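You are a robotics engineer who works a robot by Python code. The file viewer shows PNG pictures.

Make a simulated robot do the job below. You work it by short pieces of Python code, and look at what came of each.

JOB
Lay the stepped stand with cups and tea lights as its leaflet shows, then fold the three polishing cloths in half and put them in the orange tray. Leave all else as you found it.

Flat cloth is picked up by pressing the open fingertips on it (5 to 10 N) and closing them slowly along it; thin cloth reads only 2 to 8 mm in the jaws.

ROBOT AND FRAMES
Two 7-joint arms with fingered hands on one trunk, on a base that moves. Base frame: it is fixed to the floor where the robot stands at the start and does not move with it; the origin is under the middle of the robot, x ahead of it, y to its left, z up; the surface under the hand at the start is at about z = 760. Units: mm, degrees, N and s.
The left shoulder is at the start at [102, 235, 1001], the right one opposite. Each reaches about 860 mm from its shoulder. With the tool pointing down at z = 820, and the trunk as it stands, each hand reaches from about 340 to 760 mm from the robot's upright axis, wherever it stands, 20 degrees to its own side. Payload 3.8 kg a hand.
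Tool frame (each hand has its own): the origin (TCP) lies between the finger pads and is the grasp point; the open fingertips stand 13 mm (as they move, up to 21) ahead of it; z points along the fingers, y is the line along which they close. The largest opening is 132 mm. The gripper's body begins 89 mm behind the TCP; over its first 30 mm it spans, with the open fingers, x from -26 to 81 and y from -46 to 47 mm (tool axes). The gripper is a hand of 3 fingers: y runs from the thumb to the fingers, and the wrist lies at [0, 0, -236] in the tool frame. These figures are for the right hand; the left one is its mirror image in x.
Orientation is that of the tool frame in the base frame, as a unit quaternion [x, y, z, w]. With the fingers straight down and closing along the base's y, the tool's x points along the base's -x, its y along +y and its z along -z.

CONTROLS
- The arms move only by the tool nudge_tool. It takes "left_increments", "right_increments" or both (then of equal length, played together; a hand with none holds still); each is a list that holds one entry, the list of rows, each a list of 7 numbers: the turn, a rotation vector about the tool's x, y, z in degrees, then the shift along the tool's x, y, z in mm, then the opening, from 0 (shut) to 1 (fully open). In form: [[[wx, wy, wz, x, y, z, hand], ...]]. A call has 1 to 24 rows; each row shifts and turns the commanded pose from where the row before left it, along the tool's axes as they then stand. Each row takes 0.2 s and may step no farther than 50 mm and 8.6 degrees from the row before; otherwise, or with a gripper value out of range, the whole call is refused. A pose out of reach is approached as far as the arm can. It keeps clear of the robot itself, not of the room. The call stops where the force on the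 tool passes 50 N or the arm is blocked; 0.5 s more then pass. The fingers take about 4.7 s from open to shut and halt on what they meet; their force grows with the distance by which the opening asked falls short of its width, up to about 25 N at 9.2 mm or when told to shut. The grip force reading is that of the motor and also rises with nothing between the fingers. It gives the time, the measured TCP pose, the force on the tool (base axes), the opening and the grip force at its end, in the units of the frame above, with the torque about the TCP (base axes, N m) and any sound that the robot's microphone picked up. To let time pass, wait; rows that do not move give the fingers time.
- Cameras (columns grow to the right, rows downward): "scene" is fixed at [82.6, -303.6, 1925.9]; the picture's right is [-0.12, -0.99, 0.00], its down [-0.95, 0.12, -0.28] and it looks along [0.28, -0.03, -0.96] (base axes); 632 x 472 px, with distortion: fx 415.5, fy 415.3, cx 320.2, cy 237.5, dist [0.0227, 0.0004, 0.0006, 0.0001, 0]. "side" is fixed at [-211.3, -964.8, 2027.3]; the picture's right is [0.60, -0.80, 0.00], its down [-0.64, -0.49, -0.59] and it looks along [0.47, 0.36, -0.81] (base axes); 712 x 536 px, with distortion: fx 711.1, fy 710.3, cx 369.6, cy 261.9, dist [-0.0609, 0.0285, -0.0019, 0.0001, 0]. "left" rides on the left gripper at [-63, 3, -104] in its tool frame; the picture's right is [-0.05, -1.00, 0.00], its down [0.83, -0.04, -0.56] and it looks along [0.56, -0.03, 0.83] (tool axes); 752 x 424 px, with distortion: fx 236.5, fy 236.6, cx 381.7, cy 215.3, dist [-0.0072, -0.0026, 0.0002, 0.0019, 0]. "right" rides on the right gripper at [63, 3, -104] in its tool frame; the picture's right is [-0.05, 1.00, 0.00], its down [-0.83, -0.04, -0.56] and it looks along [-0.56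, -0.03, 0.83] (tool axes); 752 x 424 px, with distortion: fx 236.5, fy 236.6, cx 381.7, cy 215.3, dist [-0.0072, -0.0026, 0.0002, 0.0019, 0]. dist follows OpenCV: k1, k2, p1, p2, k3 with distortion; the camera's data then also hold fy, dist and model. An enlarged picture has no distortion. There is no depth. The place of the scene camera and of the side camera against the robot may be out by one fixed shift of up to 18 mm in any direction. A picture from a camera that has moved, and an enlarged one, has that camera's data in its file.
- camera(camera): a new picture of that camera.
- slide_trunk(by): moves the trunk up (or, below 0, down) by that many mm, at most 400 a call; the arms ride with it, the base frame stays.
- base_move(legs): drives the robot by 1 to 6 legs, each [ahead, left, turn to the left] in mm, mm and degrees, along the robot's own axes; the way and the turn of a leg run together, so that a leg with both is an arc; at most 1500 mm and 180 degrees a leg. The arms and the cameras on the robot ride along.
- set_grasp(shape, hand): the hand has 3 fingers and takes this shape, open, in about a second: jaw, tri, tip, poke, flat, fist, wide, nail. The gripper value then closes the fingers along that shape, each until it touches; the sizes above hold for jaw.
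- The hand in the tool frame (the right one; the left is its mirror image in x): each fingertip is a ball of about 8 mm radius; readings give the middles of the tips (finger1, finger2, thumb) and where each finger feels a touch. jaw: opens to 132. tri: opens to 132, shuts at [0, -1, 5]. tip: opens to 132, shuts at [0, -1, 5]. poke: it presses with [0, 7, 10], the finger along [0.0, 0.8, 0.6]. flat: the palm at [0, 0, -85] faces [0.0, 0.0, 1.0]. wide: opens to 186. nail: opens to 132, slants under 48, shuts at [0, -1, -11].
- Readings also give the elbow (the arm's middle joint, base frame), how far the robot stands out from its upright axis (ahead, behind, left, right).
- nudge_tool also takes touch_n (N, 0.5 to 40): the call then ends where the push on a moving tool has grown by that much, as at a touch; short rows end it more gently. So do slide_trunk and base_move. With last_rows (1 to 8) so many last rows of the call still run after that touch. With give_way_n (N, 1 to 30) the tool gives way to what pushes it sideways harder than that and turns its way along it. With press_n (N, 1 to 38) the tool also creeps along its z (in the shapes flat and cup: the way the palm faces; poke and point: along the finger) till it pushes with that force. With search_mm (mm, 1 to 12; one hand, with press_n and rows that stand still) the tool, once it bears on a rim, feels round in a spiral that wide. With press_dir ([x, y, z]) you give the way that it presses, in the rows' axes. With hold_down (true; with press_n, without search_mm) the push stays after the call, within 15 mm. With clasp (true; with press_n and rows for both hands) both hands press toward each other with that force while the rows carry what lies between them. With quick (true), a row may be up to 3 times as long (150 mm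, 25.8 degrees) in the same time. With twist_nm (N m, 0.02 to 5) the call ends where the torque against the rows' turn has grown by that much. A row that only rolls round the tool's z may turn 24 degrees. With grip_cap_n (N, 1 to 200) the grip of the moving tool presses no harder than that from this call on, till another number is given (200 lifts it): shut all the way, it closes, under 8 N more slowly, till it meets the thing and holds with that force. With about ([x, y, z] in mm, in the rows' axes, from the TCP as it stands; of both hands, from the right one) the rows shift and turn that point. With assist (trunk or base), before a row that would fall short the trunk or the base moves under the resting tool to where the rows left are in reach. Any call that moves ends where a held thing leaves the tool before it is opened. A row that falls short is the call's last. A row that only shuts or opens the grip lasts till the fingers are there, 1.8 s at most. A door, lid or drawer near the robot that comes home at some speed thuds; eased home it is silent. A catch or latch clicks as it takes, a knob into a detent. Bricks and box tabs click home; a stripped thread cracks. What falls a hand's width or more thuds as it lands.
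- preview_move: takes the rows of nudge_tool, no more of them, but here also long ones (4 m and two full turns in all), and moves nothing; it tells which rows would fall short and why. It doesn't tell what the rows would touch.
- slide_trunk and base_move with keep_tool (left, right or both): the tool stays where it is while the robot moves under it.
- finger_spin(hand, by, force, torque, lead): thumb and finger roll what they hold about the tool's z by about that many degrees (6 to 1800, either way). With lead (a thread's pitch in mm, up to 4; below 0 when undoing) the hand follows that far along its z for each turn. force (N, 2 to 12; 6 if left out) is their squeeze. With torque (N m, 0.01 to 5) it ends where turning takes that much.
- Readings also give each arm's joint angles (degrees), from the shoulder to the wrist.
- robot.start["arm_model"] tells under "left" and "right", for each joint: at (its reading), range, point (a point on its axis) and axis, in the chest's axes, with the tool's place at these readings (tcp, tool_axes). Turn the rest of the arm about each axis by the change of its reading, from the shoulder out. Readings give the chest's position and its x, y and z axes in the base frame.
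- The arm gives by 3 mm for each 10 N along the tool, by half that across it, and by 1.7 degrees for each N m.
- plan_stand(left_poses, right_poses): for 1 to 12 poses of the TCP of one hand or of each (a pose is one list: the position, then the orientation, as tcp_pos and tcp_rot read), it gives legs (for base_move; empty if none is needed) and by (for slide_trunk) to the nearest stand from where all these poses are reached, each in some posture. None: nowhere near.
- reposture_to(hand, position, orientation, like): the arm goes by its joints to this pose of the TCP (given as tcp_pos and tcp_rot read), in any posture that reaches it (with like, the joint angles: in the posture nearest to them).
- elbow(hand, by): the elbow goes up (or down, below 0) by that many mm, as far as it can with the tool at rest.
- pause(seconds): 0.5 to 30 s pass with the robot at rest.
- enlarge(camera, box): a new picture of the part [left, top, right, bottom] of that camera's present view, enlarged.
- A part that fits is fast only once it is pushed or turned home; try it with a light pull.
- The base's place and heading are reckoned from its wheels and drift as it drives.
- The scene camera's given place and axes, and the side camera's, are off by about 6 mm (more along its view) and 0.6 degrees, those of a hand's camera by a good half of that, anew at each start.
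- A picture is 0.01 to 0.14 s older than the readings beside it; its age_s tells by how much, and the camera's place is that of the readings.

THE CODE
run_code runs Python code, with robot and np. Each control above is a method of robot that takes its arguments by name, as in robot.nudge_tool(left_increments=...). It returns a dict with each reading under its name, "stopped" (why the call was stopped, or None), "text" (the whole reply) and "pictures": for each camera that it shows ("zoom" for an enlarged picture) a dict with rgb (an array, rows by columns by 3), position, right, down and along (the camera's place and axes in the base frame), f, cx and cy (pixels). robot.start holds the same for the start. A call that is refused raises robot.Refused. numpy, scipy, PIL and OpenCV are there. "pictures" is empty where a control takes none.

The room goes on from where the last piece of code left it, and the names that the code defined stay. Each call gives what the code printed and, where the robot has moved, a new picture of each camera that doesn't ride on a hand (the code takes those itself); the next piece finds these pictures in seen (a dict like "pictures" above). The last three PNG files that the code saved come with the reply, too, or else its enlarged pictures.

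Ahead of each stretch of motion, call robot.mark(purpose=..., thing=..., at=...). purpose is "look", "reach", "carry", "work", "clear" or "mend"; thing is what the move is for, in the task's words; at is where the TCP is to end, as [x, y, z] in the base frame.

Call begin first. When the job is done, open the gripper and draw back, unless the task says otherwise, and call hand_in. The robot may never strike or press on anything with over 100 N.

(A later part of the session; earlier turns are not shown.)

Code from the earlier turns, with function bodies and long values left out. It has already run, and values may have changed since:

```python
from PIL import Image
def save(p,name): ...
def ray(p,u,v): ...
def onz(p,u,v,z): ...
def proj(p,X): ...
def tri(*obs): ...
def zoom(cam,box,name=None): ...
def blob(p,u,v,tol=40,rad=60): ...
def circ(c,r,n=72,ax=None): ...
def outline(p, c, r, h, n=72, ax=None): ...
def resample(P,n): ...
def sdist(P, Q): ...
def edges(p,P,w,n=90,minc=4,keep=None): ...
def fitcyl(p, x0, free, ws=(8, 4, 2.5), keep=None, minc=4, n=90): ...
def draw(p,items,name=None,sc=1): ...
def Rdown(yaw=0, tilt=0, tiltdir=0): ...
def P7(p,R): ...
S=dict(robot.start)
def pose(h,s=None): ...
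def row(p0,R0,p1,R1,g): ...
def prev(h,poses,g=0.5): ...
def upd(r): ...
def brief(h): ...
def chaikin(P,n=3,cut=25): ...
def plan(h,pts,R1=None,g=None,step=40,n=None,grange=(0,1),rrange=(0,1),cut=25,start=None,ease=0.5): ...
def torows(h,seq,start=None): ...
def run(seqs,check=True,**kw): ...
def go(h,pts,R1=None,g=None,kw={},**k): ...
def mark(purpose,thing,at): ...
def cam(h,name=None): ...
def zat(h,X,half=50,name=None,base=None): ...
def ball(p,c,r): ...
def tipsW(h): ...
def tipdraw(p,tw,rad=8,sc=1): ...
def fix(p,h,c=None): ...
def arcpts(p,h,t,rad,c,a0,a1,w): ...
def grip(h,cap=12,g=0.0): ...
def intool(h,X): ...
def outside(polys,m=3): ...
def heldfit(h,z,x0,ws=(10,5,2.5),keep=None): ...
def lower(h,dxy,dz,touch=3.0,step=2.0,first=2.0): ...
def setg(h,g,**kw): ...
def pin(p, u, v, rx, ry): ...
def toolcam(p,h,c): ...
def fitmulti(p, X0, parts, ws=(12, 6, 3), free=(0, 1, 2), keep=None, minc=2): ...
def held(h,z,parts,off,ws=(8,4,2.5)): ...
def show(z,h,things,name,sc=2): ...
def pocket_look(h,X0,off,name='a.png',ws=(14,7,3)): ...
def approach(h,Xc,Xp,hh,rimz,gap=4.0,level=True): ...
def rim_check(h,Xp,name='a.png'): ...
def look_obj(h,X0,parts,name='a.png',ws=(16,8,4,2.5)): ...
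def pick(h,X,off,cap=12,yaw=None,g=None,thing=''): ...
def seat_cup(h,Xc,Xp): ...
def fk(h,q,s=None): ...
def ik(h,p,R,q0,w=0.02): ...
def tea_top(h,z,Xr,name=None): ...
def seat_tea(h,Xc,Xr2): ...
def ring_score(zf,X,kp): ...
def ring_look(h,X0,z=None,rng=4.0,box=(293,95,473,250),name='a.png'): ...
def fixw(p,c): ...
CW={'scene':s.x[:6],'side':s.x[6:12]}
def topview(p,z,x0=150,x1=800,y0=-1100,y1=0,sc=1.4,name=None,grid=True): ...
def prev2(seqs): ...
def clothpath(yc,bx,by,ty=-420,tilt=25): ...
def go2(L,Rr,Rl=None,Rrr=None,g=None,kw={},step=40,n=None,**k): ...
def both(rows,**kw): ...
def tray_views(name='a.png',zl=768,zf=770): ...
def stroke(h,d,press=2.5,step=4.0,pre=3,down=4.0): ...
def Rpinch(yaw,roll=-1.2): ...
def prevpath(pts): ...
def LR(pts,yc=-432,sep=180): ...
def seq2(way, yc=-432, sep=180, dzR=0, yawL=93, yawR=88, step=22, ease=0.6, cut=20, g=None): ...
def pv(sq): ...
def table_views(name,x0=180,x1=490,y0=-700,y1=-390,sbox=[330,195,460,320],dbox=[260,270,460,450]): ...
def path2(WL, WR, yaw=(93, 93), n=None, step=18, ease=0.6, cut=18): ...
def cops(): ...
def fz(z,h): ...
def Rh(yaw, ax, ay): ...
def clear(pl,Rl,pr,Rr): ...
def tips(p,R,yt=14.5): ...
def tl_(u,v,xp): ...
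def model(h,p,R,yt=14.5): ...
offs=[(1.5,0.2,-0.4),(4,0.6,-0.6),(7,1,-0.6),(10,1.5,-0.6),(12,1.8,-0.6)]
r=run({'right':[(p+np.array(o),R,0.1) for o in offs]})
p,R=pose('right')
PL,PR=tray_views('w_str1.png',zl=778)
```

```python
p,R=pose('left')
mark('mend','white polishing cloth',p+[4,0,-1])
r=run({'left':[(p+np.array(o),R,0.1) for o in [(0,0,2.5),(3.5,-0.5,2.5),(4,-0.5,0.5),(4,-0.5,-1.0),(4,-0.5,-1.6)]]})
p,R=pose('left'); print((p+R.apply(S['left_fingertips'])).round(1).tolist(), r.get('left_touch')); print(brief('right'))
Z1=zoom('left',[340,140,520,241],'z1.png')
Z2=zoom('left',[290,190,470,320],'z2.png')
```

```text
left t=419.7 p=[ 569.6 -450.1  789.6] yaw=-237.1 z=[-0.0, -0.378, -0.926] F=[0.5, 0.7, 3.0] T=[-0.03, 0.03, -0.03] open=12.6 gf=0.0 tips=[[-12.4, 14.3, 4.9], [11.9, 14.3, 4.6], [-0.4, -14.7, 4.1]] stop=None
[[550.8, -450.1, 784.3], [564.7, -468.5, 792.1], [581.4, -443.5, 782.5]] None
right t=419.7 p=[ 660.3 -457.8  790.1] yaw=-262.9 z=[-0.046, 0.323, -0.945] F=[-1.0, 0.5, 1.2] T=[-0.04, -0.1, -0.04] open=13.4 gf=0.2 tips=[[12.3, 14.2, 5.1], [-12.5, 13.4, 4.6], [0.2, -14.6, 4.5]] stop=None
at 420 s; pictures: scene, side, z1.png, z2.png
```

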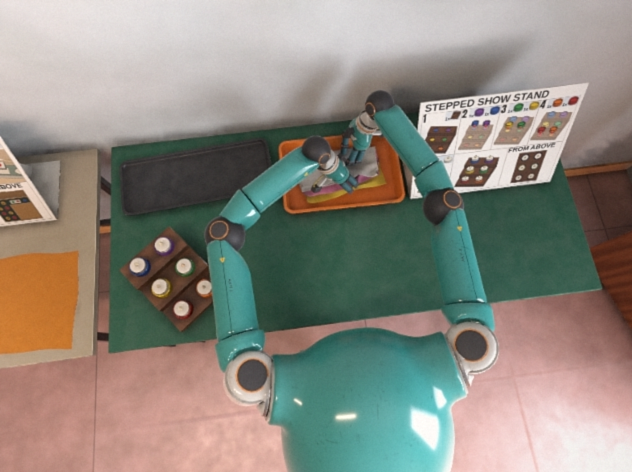

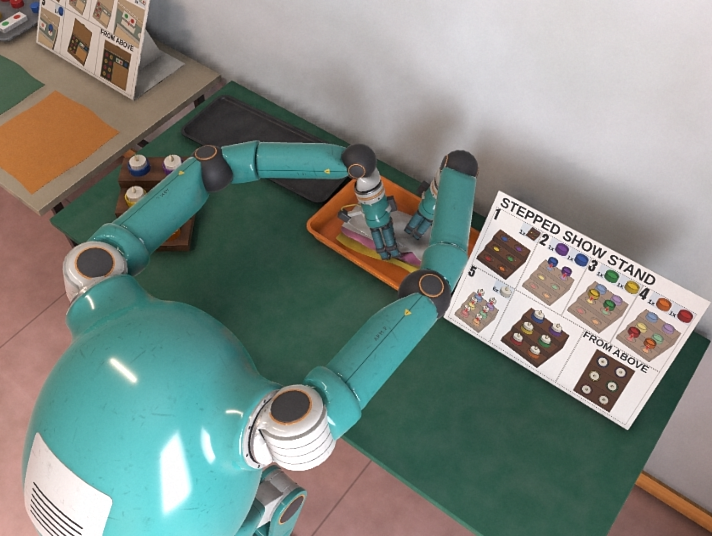

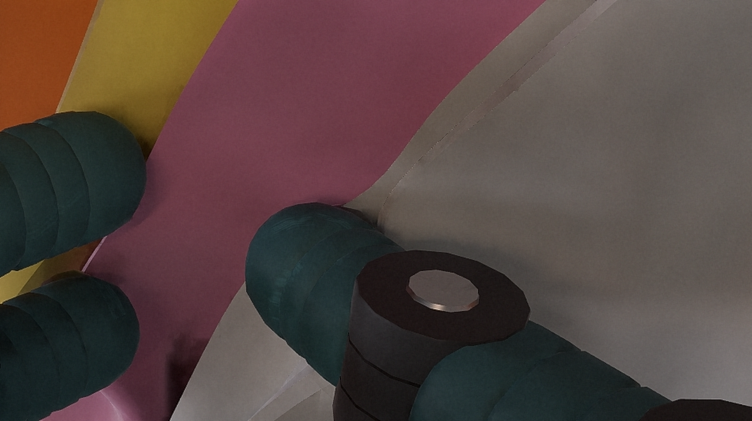

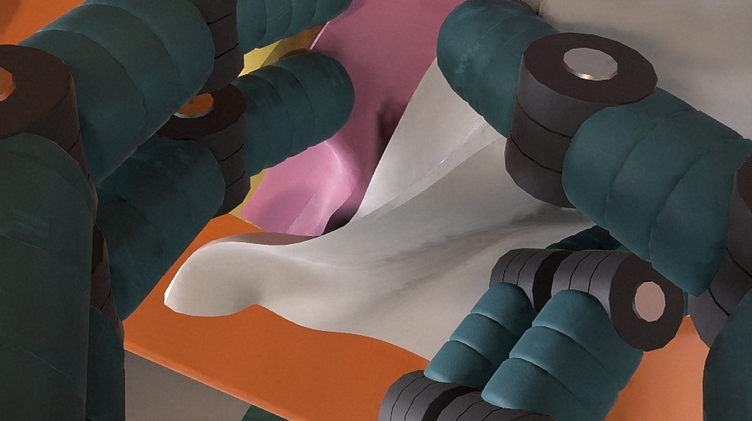

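```python
pl,Rl_=pose('left'); p,R=pose('right')
mark('mend','white polishing cloth',p+[11,0,0])
offs=[(0,0,0),(1.5,0,0.1),(4,0,0.2),(7,0,0.2),(9.5,0,0.2),(11,0,0.2)]
r=run({'left':[(pl+np.array([0,0,-1.0]),Rl_,0.1)]*len(offs),'right':[(p+np.array(o),R,0.1) for o in offs]})
PL,PR=tray_views('w_str2.png',zl=778)
Image.fromarray(np.vstack([PL['rgb'],PR['rgb']])).resize((1128,1272),Image.LANCZOS).save('w_hand.png')
Z1=zoom('left',[340,140,520,241],'z1.png')
```

```text
left t=421.4 p=[ 569.6 -450.1  789.4] yaw=-237.2 z=[0.001, -0.379, -0.925] F=[1.2, 0.5, 3.8] T=[-0.06, -0.02, -0.04] open=12.6 gf=0.2 tips=[[-12.3, 15.2, 5.4], [11.9, 14.3, 4.6], [-0.3, -16.1, 3.8]] stop=None
right t=421.4 p=[ 670.4 -458.3  791.2] yaw=-262.8 z=[-0.051, 0.324, -0.945] F=[-2.5, 0.4, 2.2] T=[-0.02, 0.0, -0.04] open=13.4 gf=0.1 tips=[[12.8, 17.0, 5.5], [-12.5, 13.4, 4.6], [0.2, -14.6, 4.5]] stop=None
at 422 s; pictures: scene, side, w_str2.png, w_hand.png, z1.png
```

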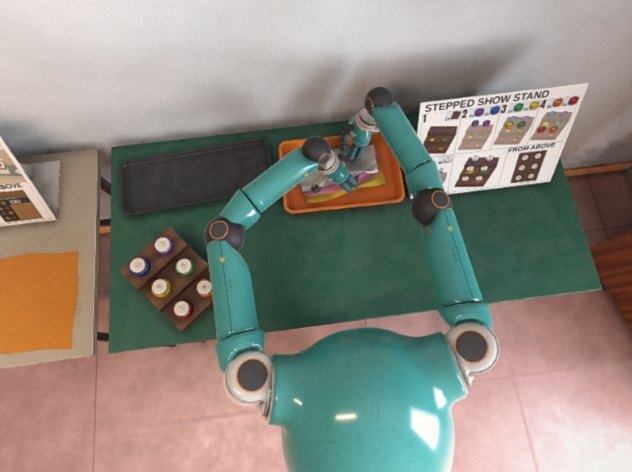

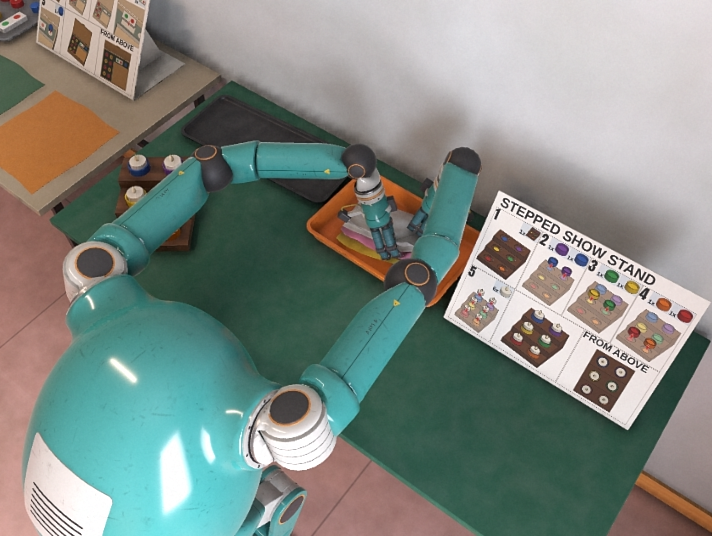

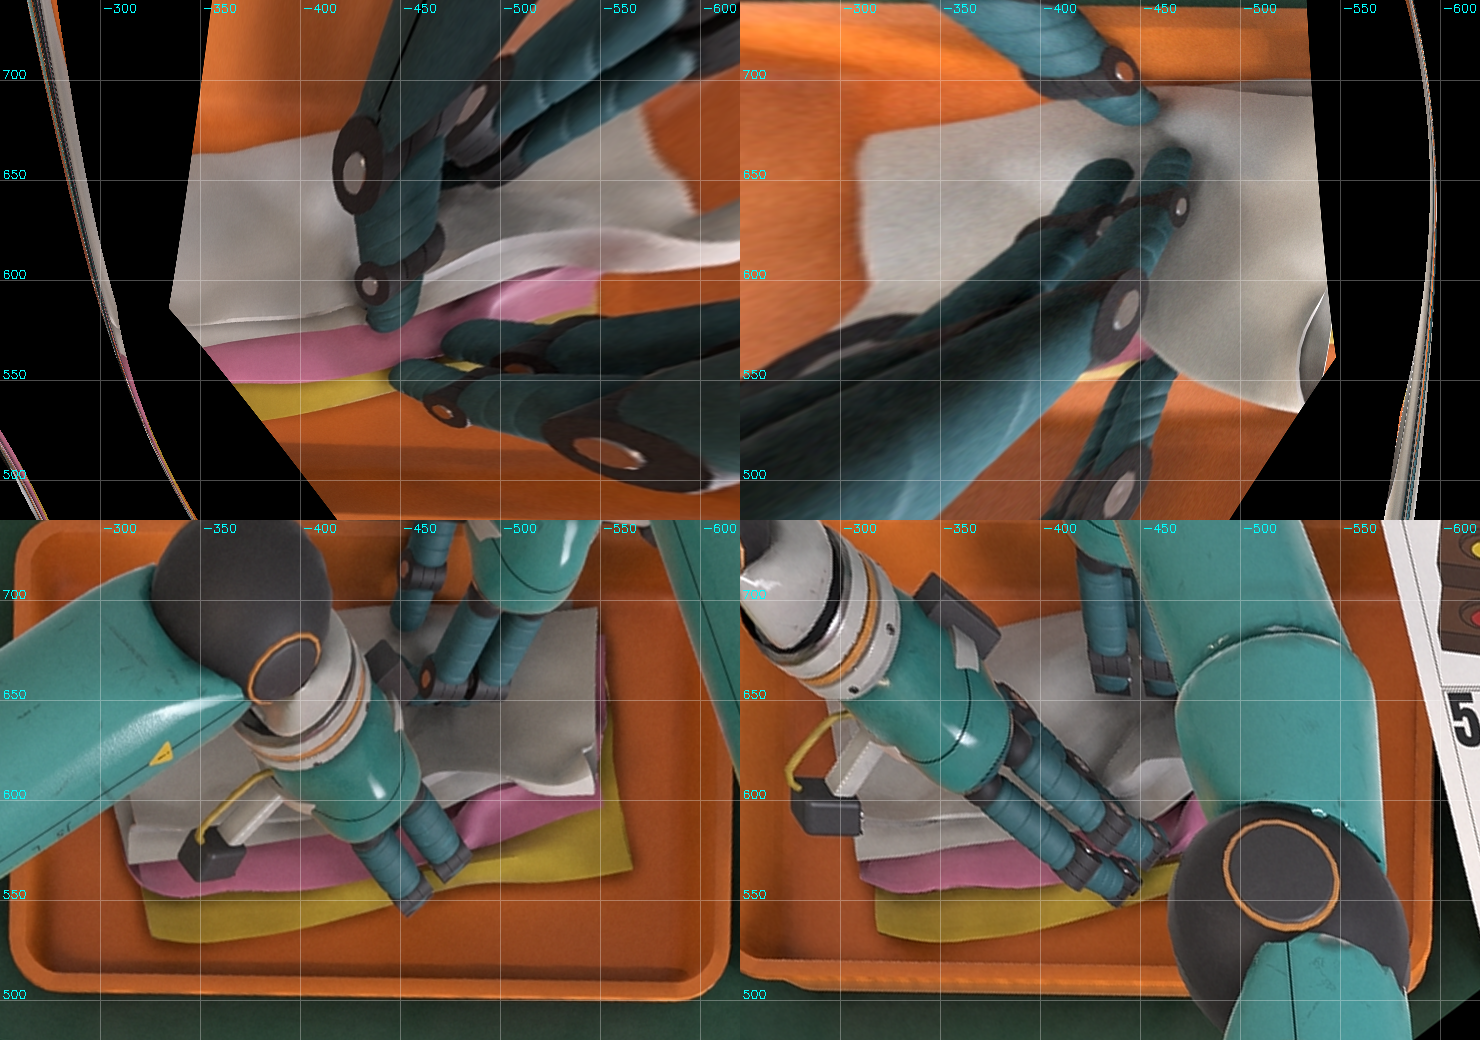

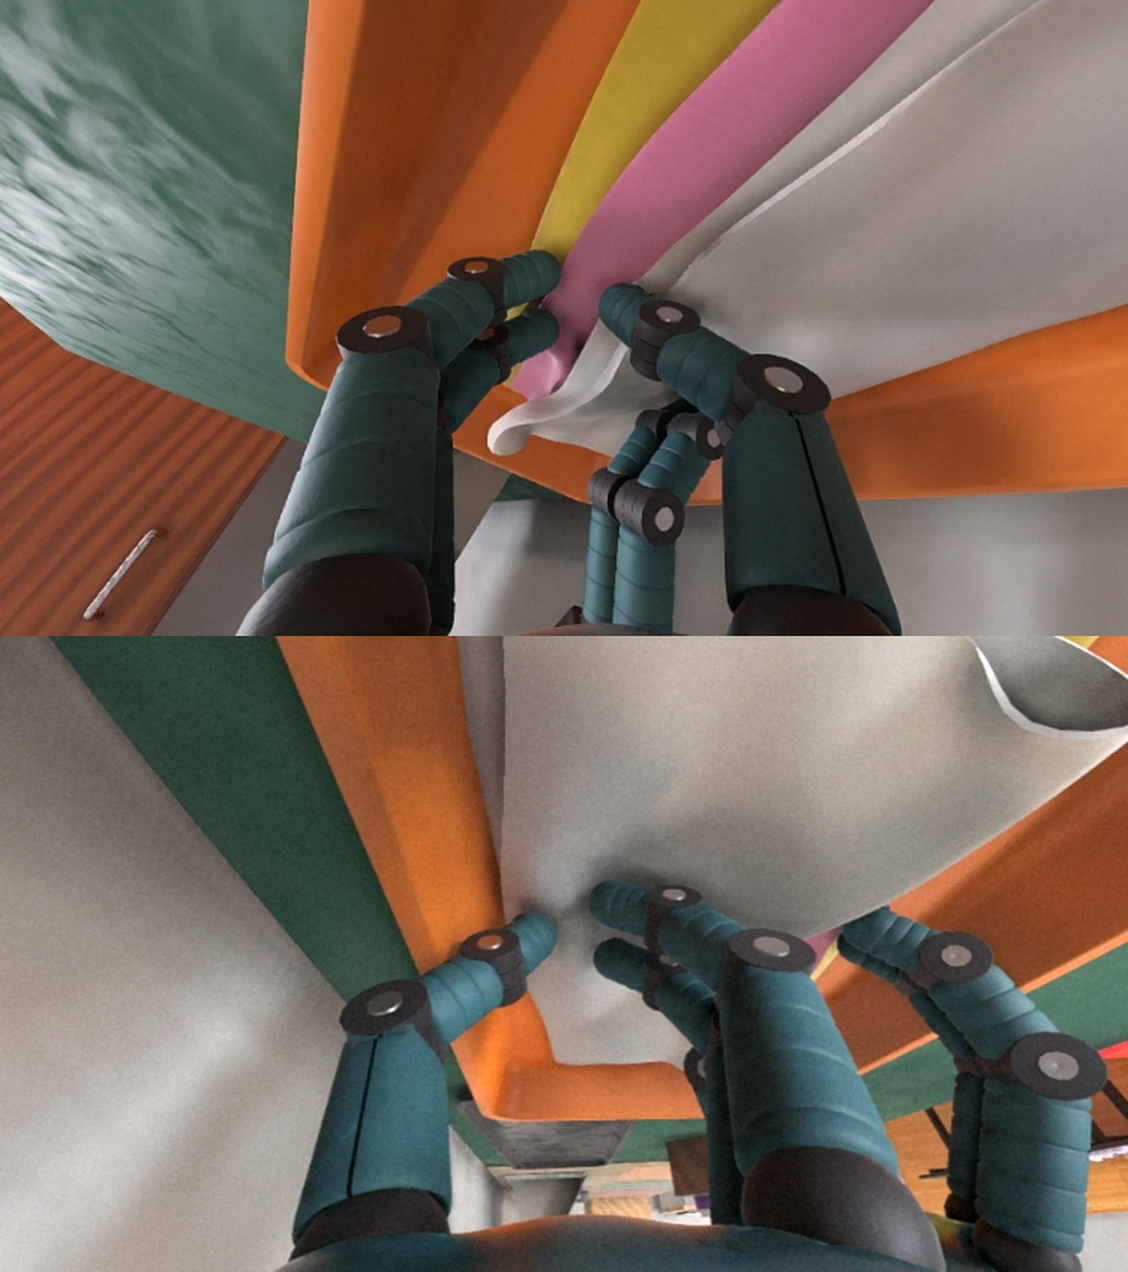

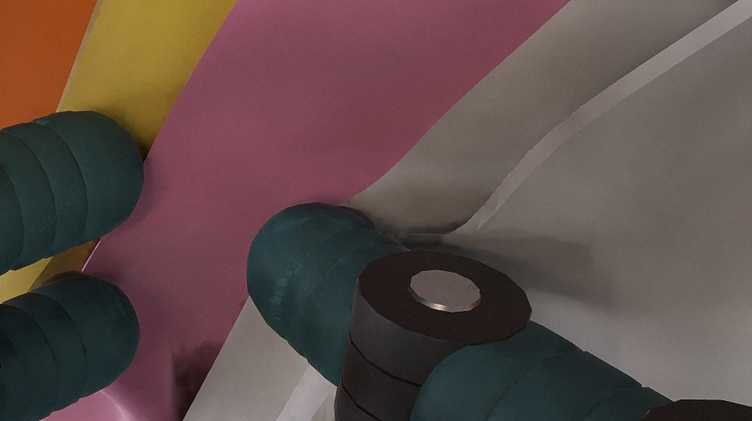

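```python
Z3=zoom('scene',[348,135,408,195],'z3.png')
Z2=zoom('left',[290,220,470,340],'z2.png')
```

```text
at 422 s; pictures: z3.png, z2.png
```

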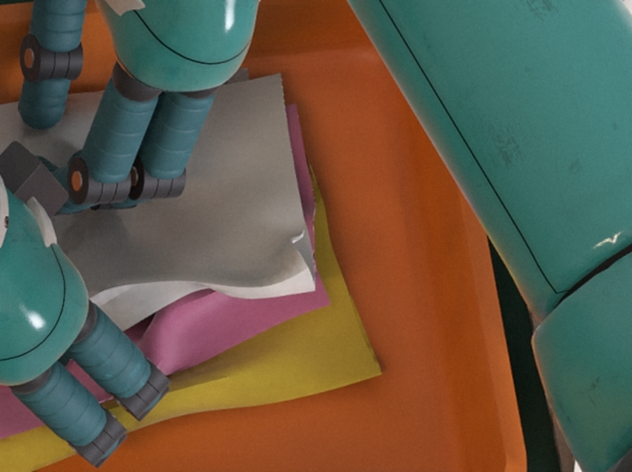

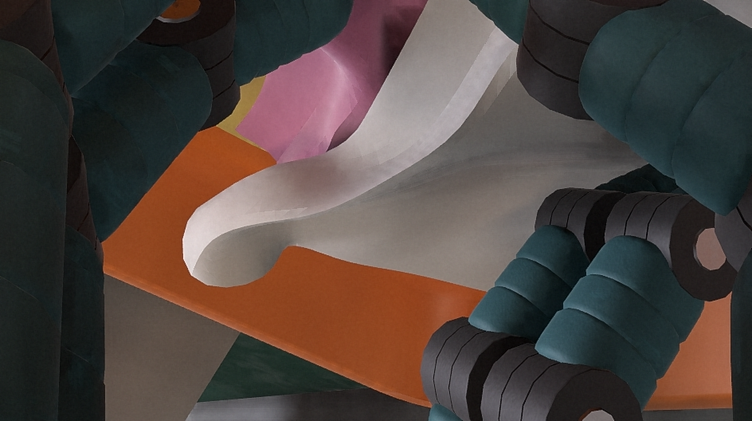

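```python
p,R=pose('left')
tgt=np.array([545,-380,880.])
mark('clear','white polishing cloth',tgt)
sl=plan('left',[p+[-3,2,30],tgt],Rh(112,0,14),g=0.3,n=8,grange=(0.4,1),rrange=(0.2,1),cut=12,ease=0.8)
pr_,Rr_=pose('right')
print([round(clear(a[0],a[1],pr_,Rr_),0) for a in sl])
r=run({'left':sl})
PL,PR=tray_views('w_rel2.png',zl=778)
Image.fromarray(np.vstack([PL['rgb'],PR['rgb']])).resize((1128,1272),Image.LANCZOS).save('w_hand.png')
```

```text
[np.float64(32.0), np.float64(34.0), np.float64(41.0), np.float64(54.0), np.float64(70.0), np.float64(84.0), np.float64(96.0), np.float64(102.0)]
left t=423.9 p=[ 545.1 -381.2  878.5] yaw=-248.4 z=[-0.004, -0.237, -0.972] F=[0.8, 0.5, 0.2] T=[-0.06, 0.12, -0.04] open=37.5 gf=0.1 tips=[[-11.8, 26.6, 4.4], [12.7, 26.9, 4.7], [-0.2, -28.1, 5.5]] stop=None
at 424 s; pictures: scene, side, w_rel2.png, w_hand.png
```

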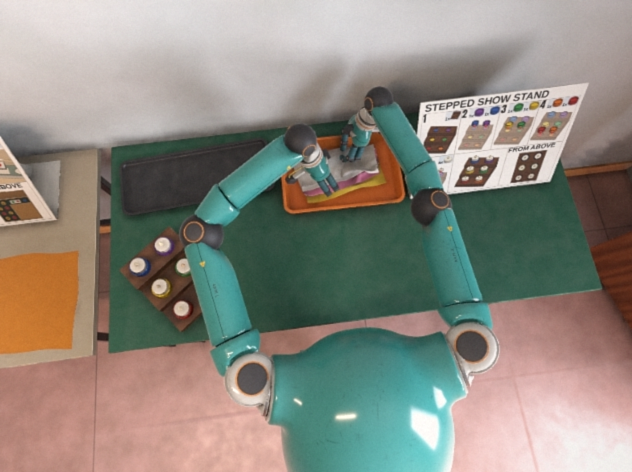

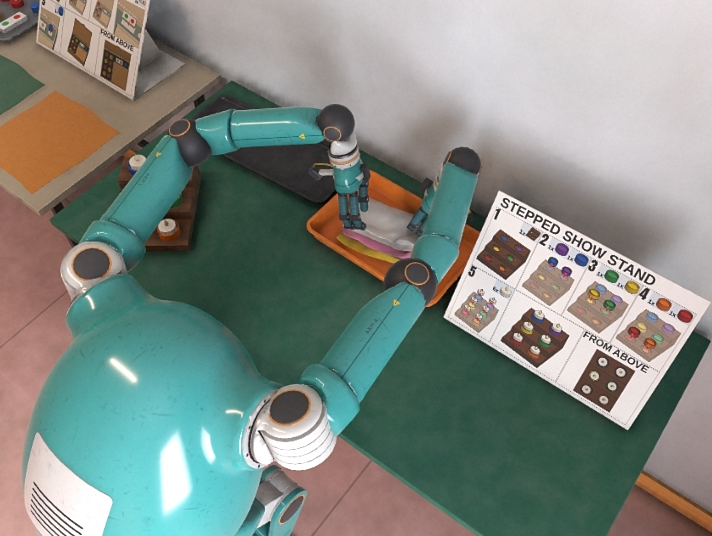

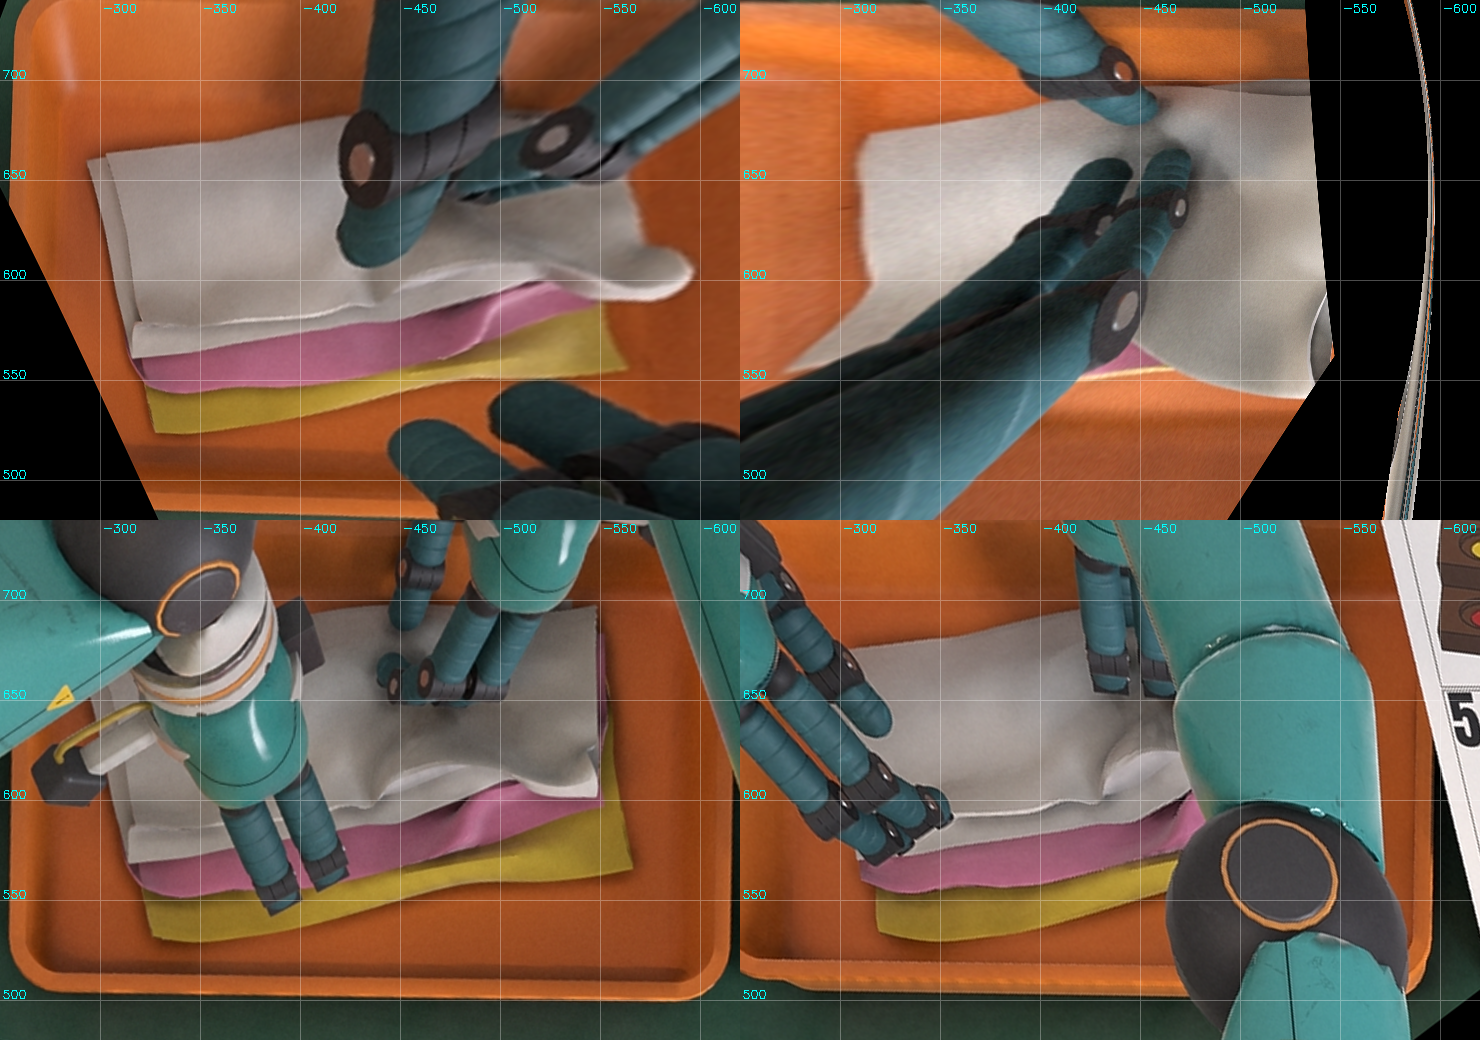

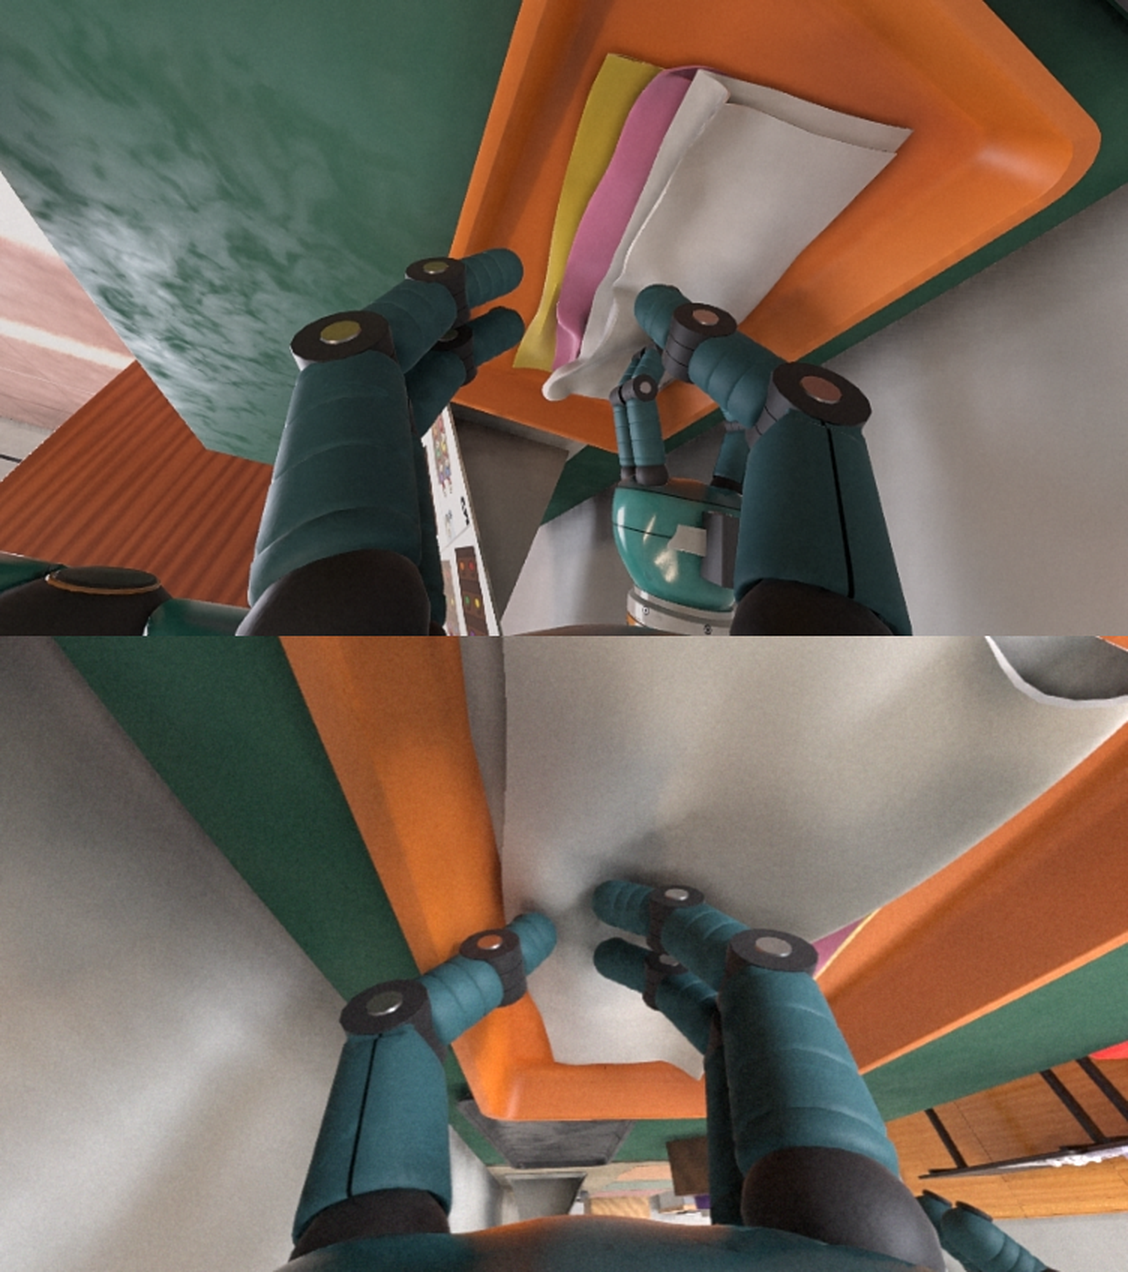

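```python
p,R=pose('right')
tgt=np.array([652,-490,845.])
mark('clear','white polishing cloth',tgt)
sr=plan('right',[p+[-1,-1,25],tgt],Rh(92,-4,-6),g=0.1,n=7,rrange=(0.2,1),cut=12,ease=0.8)
r=run({'right':sr})
PL,PR=tray_views('w_rel3.png',zl=778)
Image.fromarray(np.vstack([PL['rgb'],PR['rgb']])).resize((1128,1272),Image.LANCZOS).save('w_hand.png')
```

```text
right t=425.6 p=[ 652.2 -489.9  844.6] yaw=-268.0 z=[0.064, 0.107, -0.992] F=[0.0, -0.1, -0.3] T=[0.01, -0.01, 0.02] open=13.4 gf=0.1 tips=[[12.5, 15.2, 6.3], [-12.5, 13.4, 4.6], [0.2, -14.6, 4.5]] stop=None
at 426 s; pictures: scene, side, w_rel3.png, w_hand.png
```

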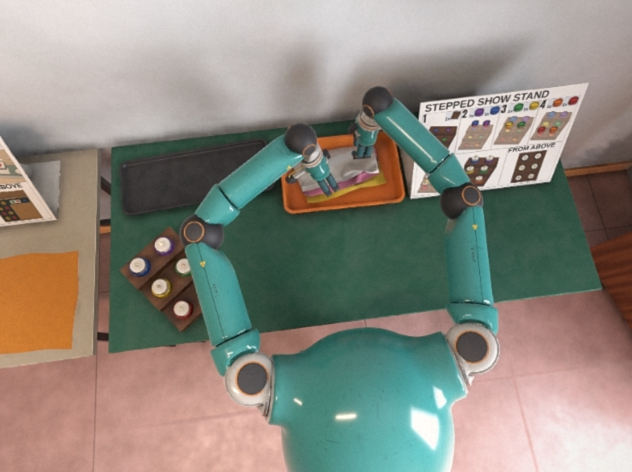

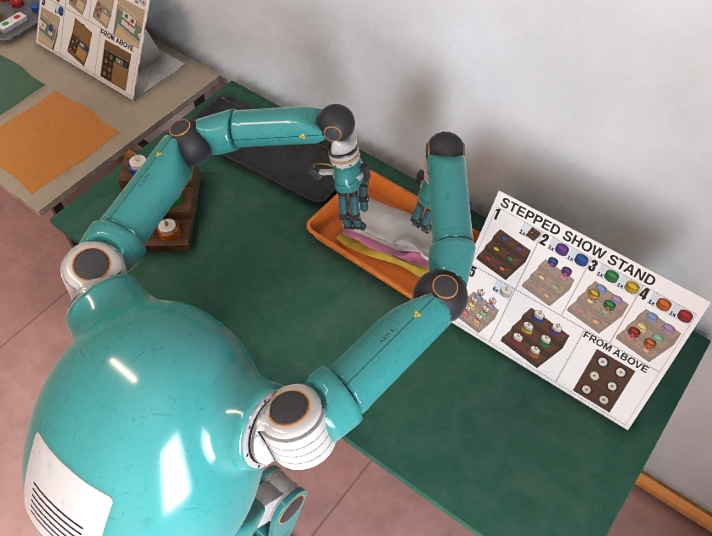

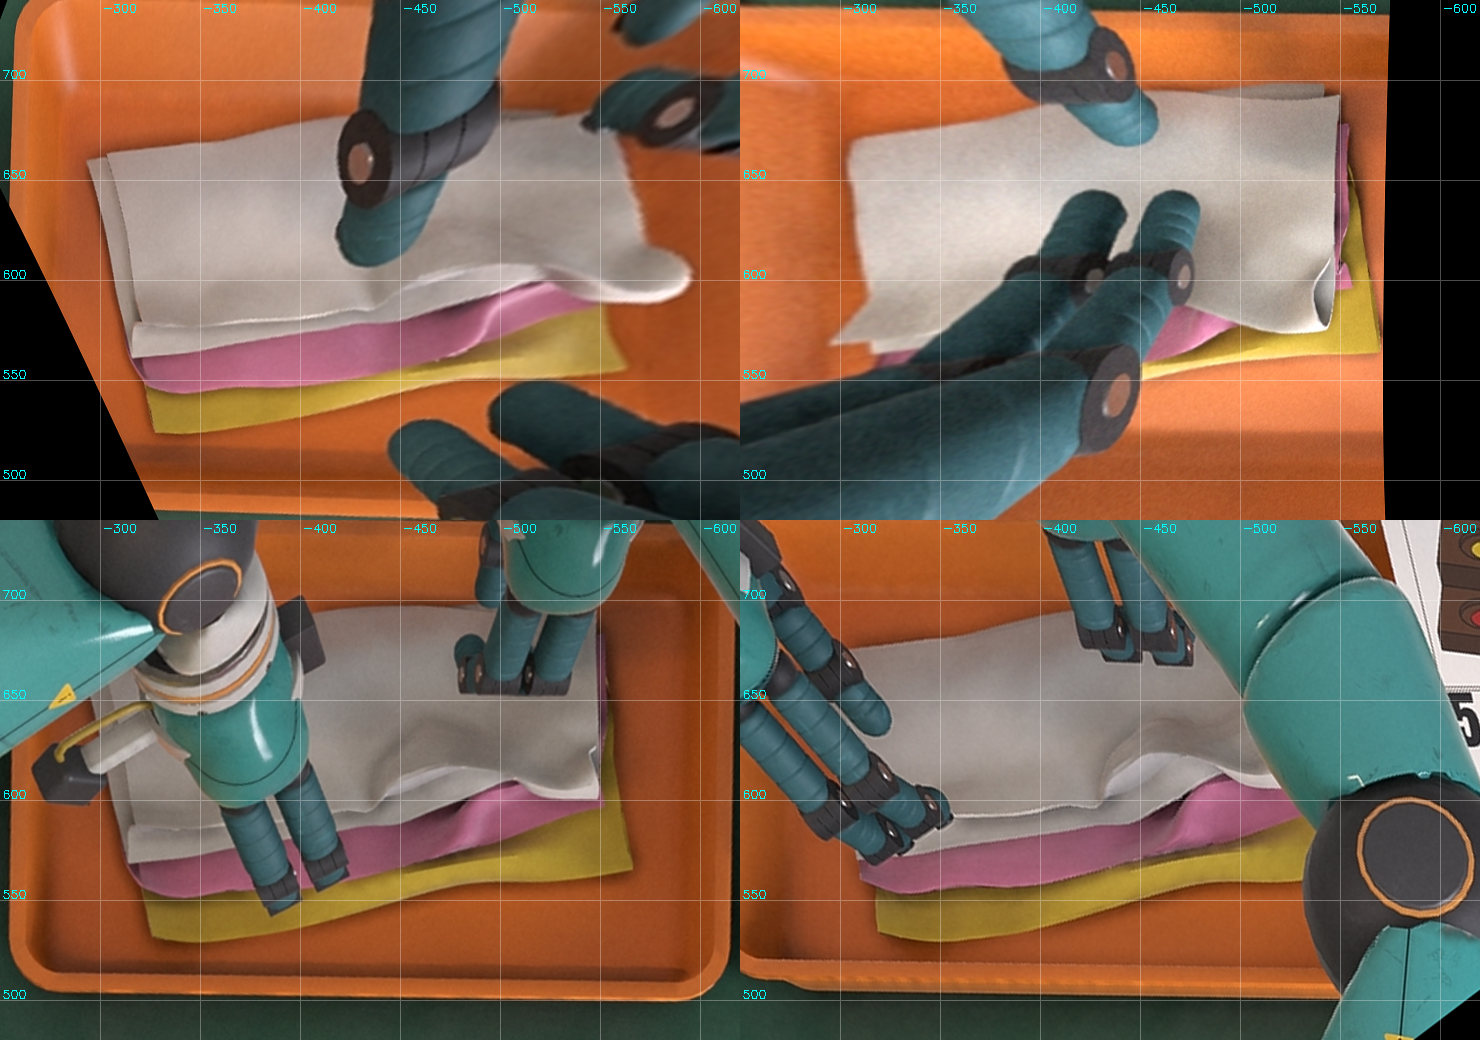

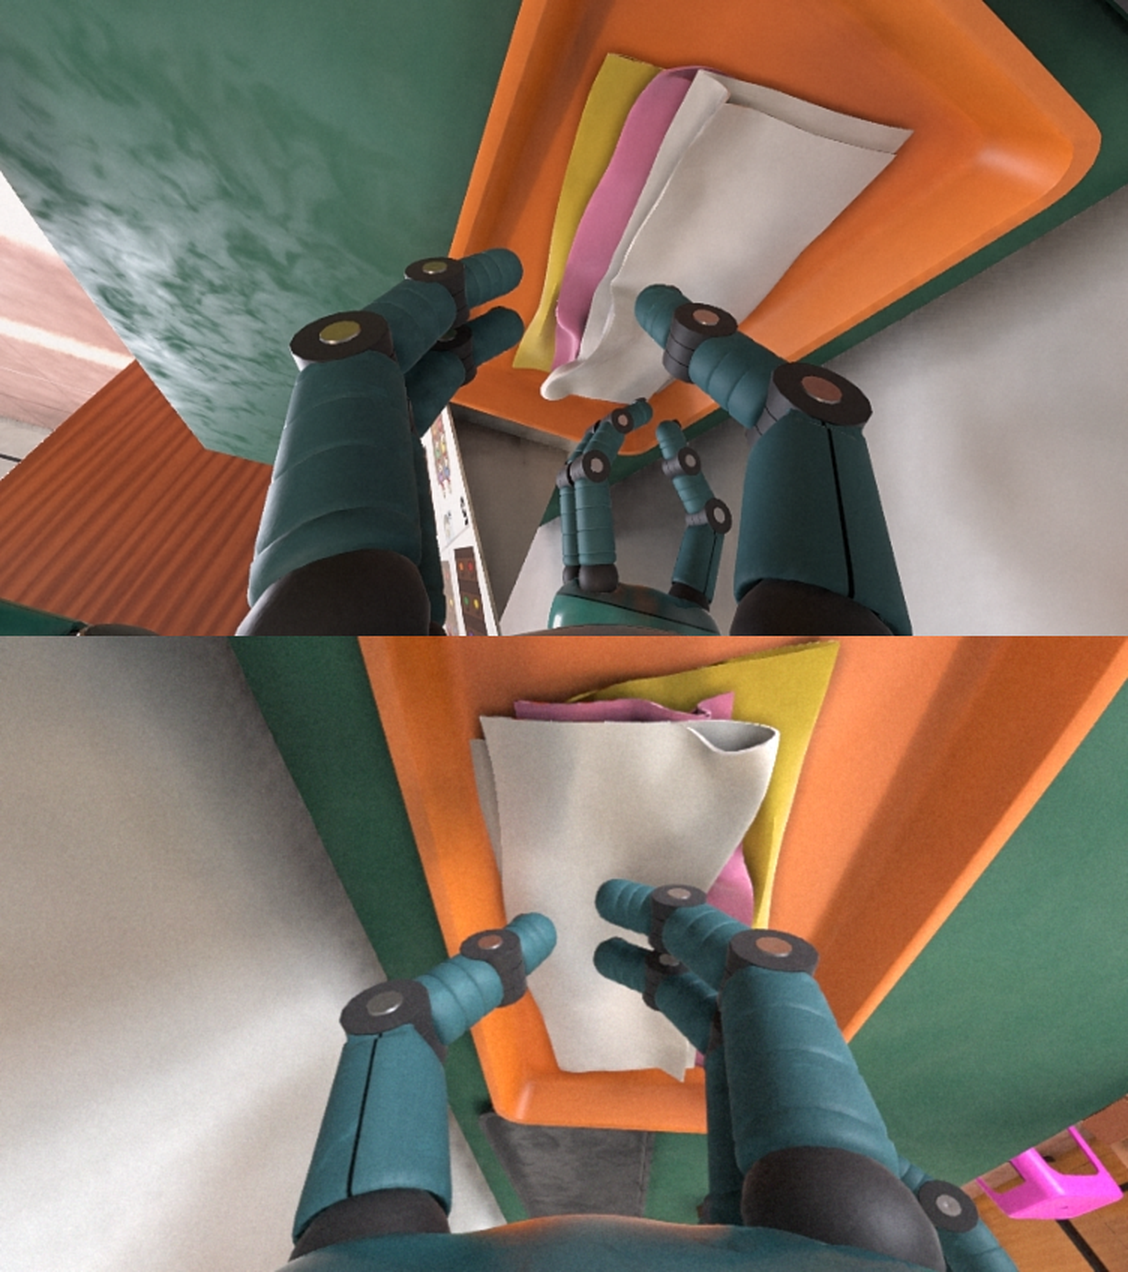

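```python
ZR1=zoom('right',[300,0,570,152],'z1.png')
ZL1=zoom('left',[335,190,475,280],'z2.png')
ZS1=zoom('scene',[338,140,398,195],'z3.png')
```

```text
at 426 s; pictures: z1.png, z2.png, z3.png
```

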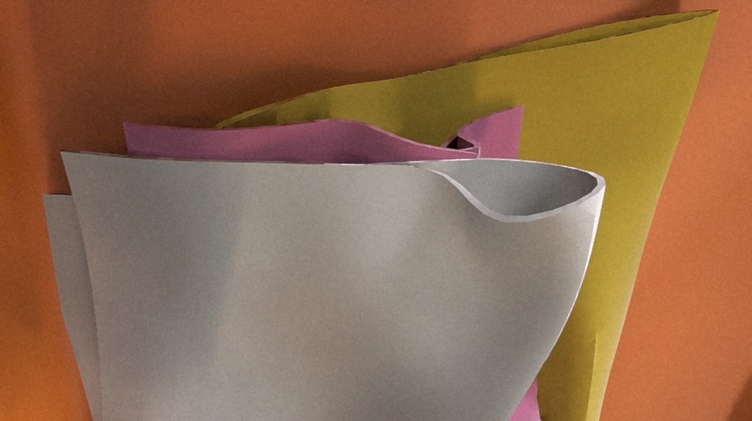

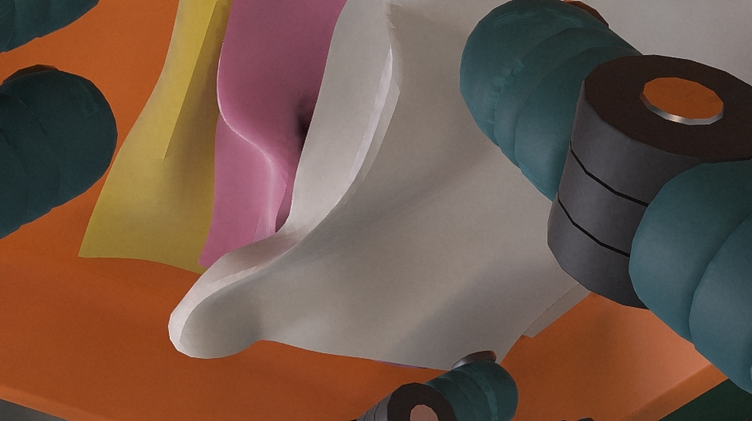

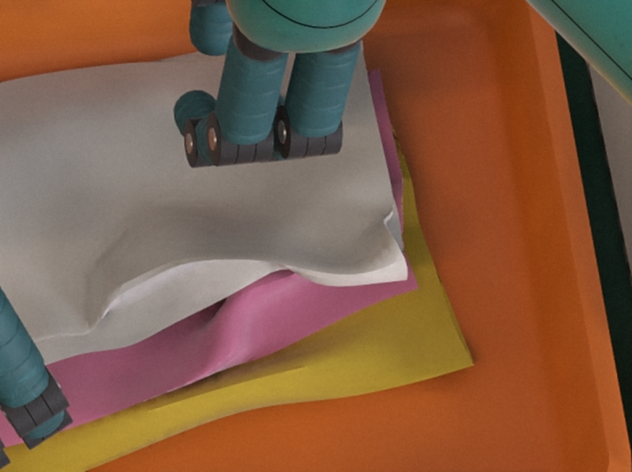

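```python
b=fz(ZR1,'right'); c=fz(ZL1,'left'); s_=fixw(ZS1,CW['scene'])
print('loop tip',tri((b,604,185),(c,170,335)))
print('loop top',tri((b,510,220),(c,215,358)))
print('loop neck',tri((b,420,165),(c,262,340)))
print('bottom corner',tri((b,44,195),(c,530,338)))
print('top corner',onz(b,62,151,778).round(1))
print('pink fold end',tri((b,523,106),(s_,416,290)))
print('pink corner',tri((b,124,122),(s_,380,70)))
print('yellow fold end',tri((b,718,10),(c,80,257)))
print('yellow far corner',onz(b,215,125,770).round(1))
```

```text
loop tip (array([ 584.5, -546.3,  803.7]), [1.9, 1.9])
loop top (array([ 599. , -542.3,  807.7]), [4.2, 4.2])
loop neck (array([ 614.2, -549.4,  793.2]), [4.0, 4.0])
bottom corner (array([ 698. , -541.1,  768.1]), [2.9, 2.9])
top corner [ 692.1 -549.4  778. ]
pink fold end (array([ 594.7, -553.3,  771.2]), [2.4, 2.4])
pink corner (array([ 679.7, -553. ,  773.5]), [1.3, 1.3])
yellow fold end (array([ 559.4, -570.7,  772.2]), [1.8, 1.8])
yellow far corner [ 659.3 -553.   770. ]
at 426 s; pictures: none, as the robot has not moved
```

```python
Rp=Rh(92,0,1)
mark('work','white polishing cloth',[607,-530,792])
sr=plan('right',[np.array([624,-526,836.]),np.array([616,-530,818.])],Rp,g=0.1,n=5,cut=12,ease=0.6)
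r=run({'right':sr})
p,R=pose('right')
pts=[(614.5,-530,813),(613,-530,808),(611.5,-530,803.5),(610,-530,799.5),(609,-530,796),(608,-530,793),(607.5,-530,791),(607.5,-530,789),(607.5,-530,787),(607.5,-530,785.5)]
r=run({'right':[(np.array(q,float),Rp,0.1) for q in pts]},touch_n=3)
p,R=pose('right'); print((p+R.apply(S['right_fingertips'])).round(1).tolist())
PL,PR=tray_views('w_pat.png',zl=778)
Image.fromarray(np.vstack([PL['rgb'],PR['rgb']])).resize((1128,1272),Image.LANCZOS).save('w_hand.png')
```

```text
right t=427.1 p=[ 615.6 -530.8  817.5] yaw=-268.1 z=[0.005, -0.018, -1.0] F=[0.5, -0.2, -0.6] T=[0.04, 0.1, 0.02] open=13.4 gf=0.0 tips=[[12.5, 15.2, 6.3], [-12.5, 13.4, 4.6], [0.2, -14.6, 4.5]] stop=None
right t=429.6 p=[ 607.7 -529.4  789.5] yaw=-268.1 z=[0.003, -0.017, -1.0] F=[0.6, 0.1, 1.3] T=[0.04, 0.07, 0.0] open=12.3 gf=0.1 tips=[[12.5, 15.2, 6.3], [-12.0, 14.2, 5.6], [0.0, -16.1, 3.7]] stop=stopped in row 10 (right hand): the force on the tool changed by as much as was asked; the commanded pose now lies on the row's line, as far along as the tool got
[[593.0, -542.5, 783.4], [593.1, -518.0, 783.7], [623.8, -528.9, 785.8]]
at 430 s; pictures: scene, side, w_pat.png, w_hand.png
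```

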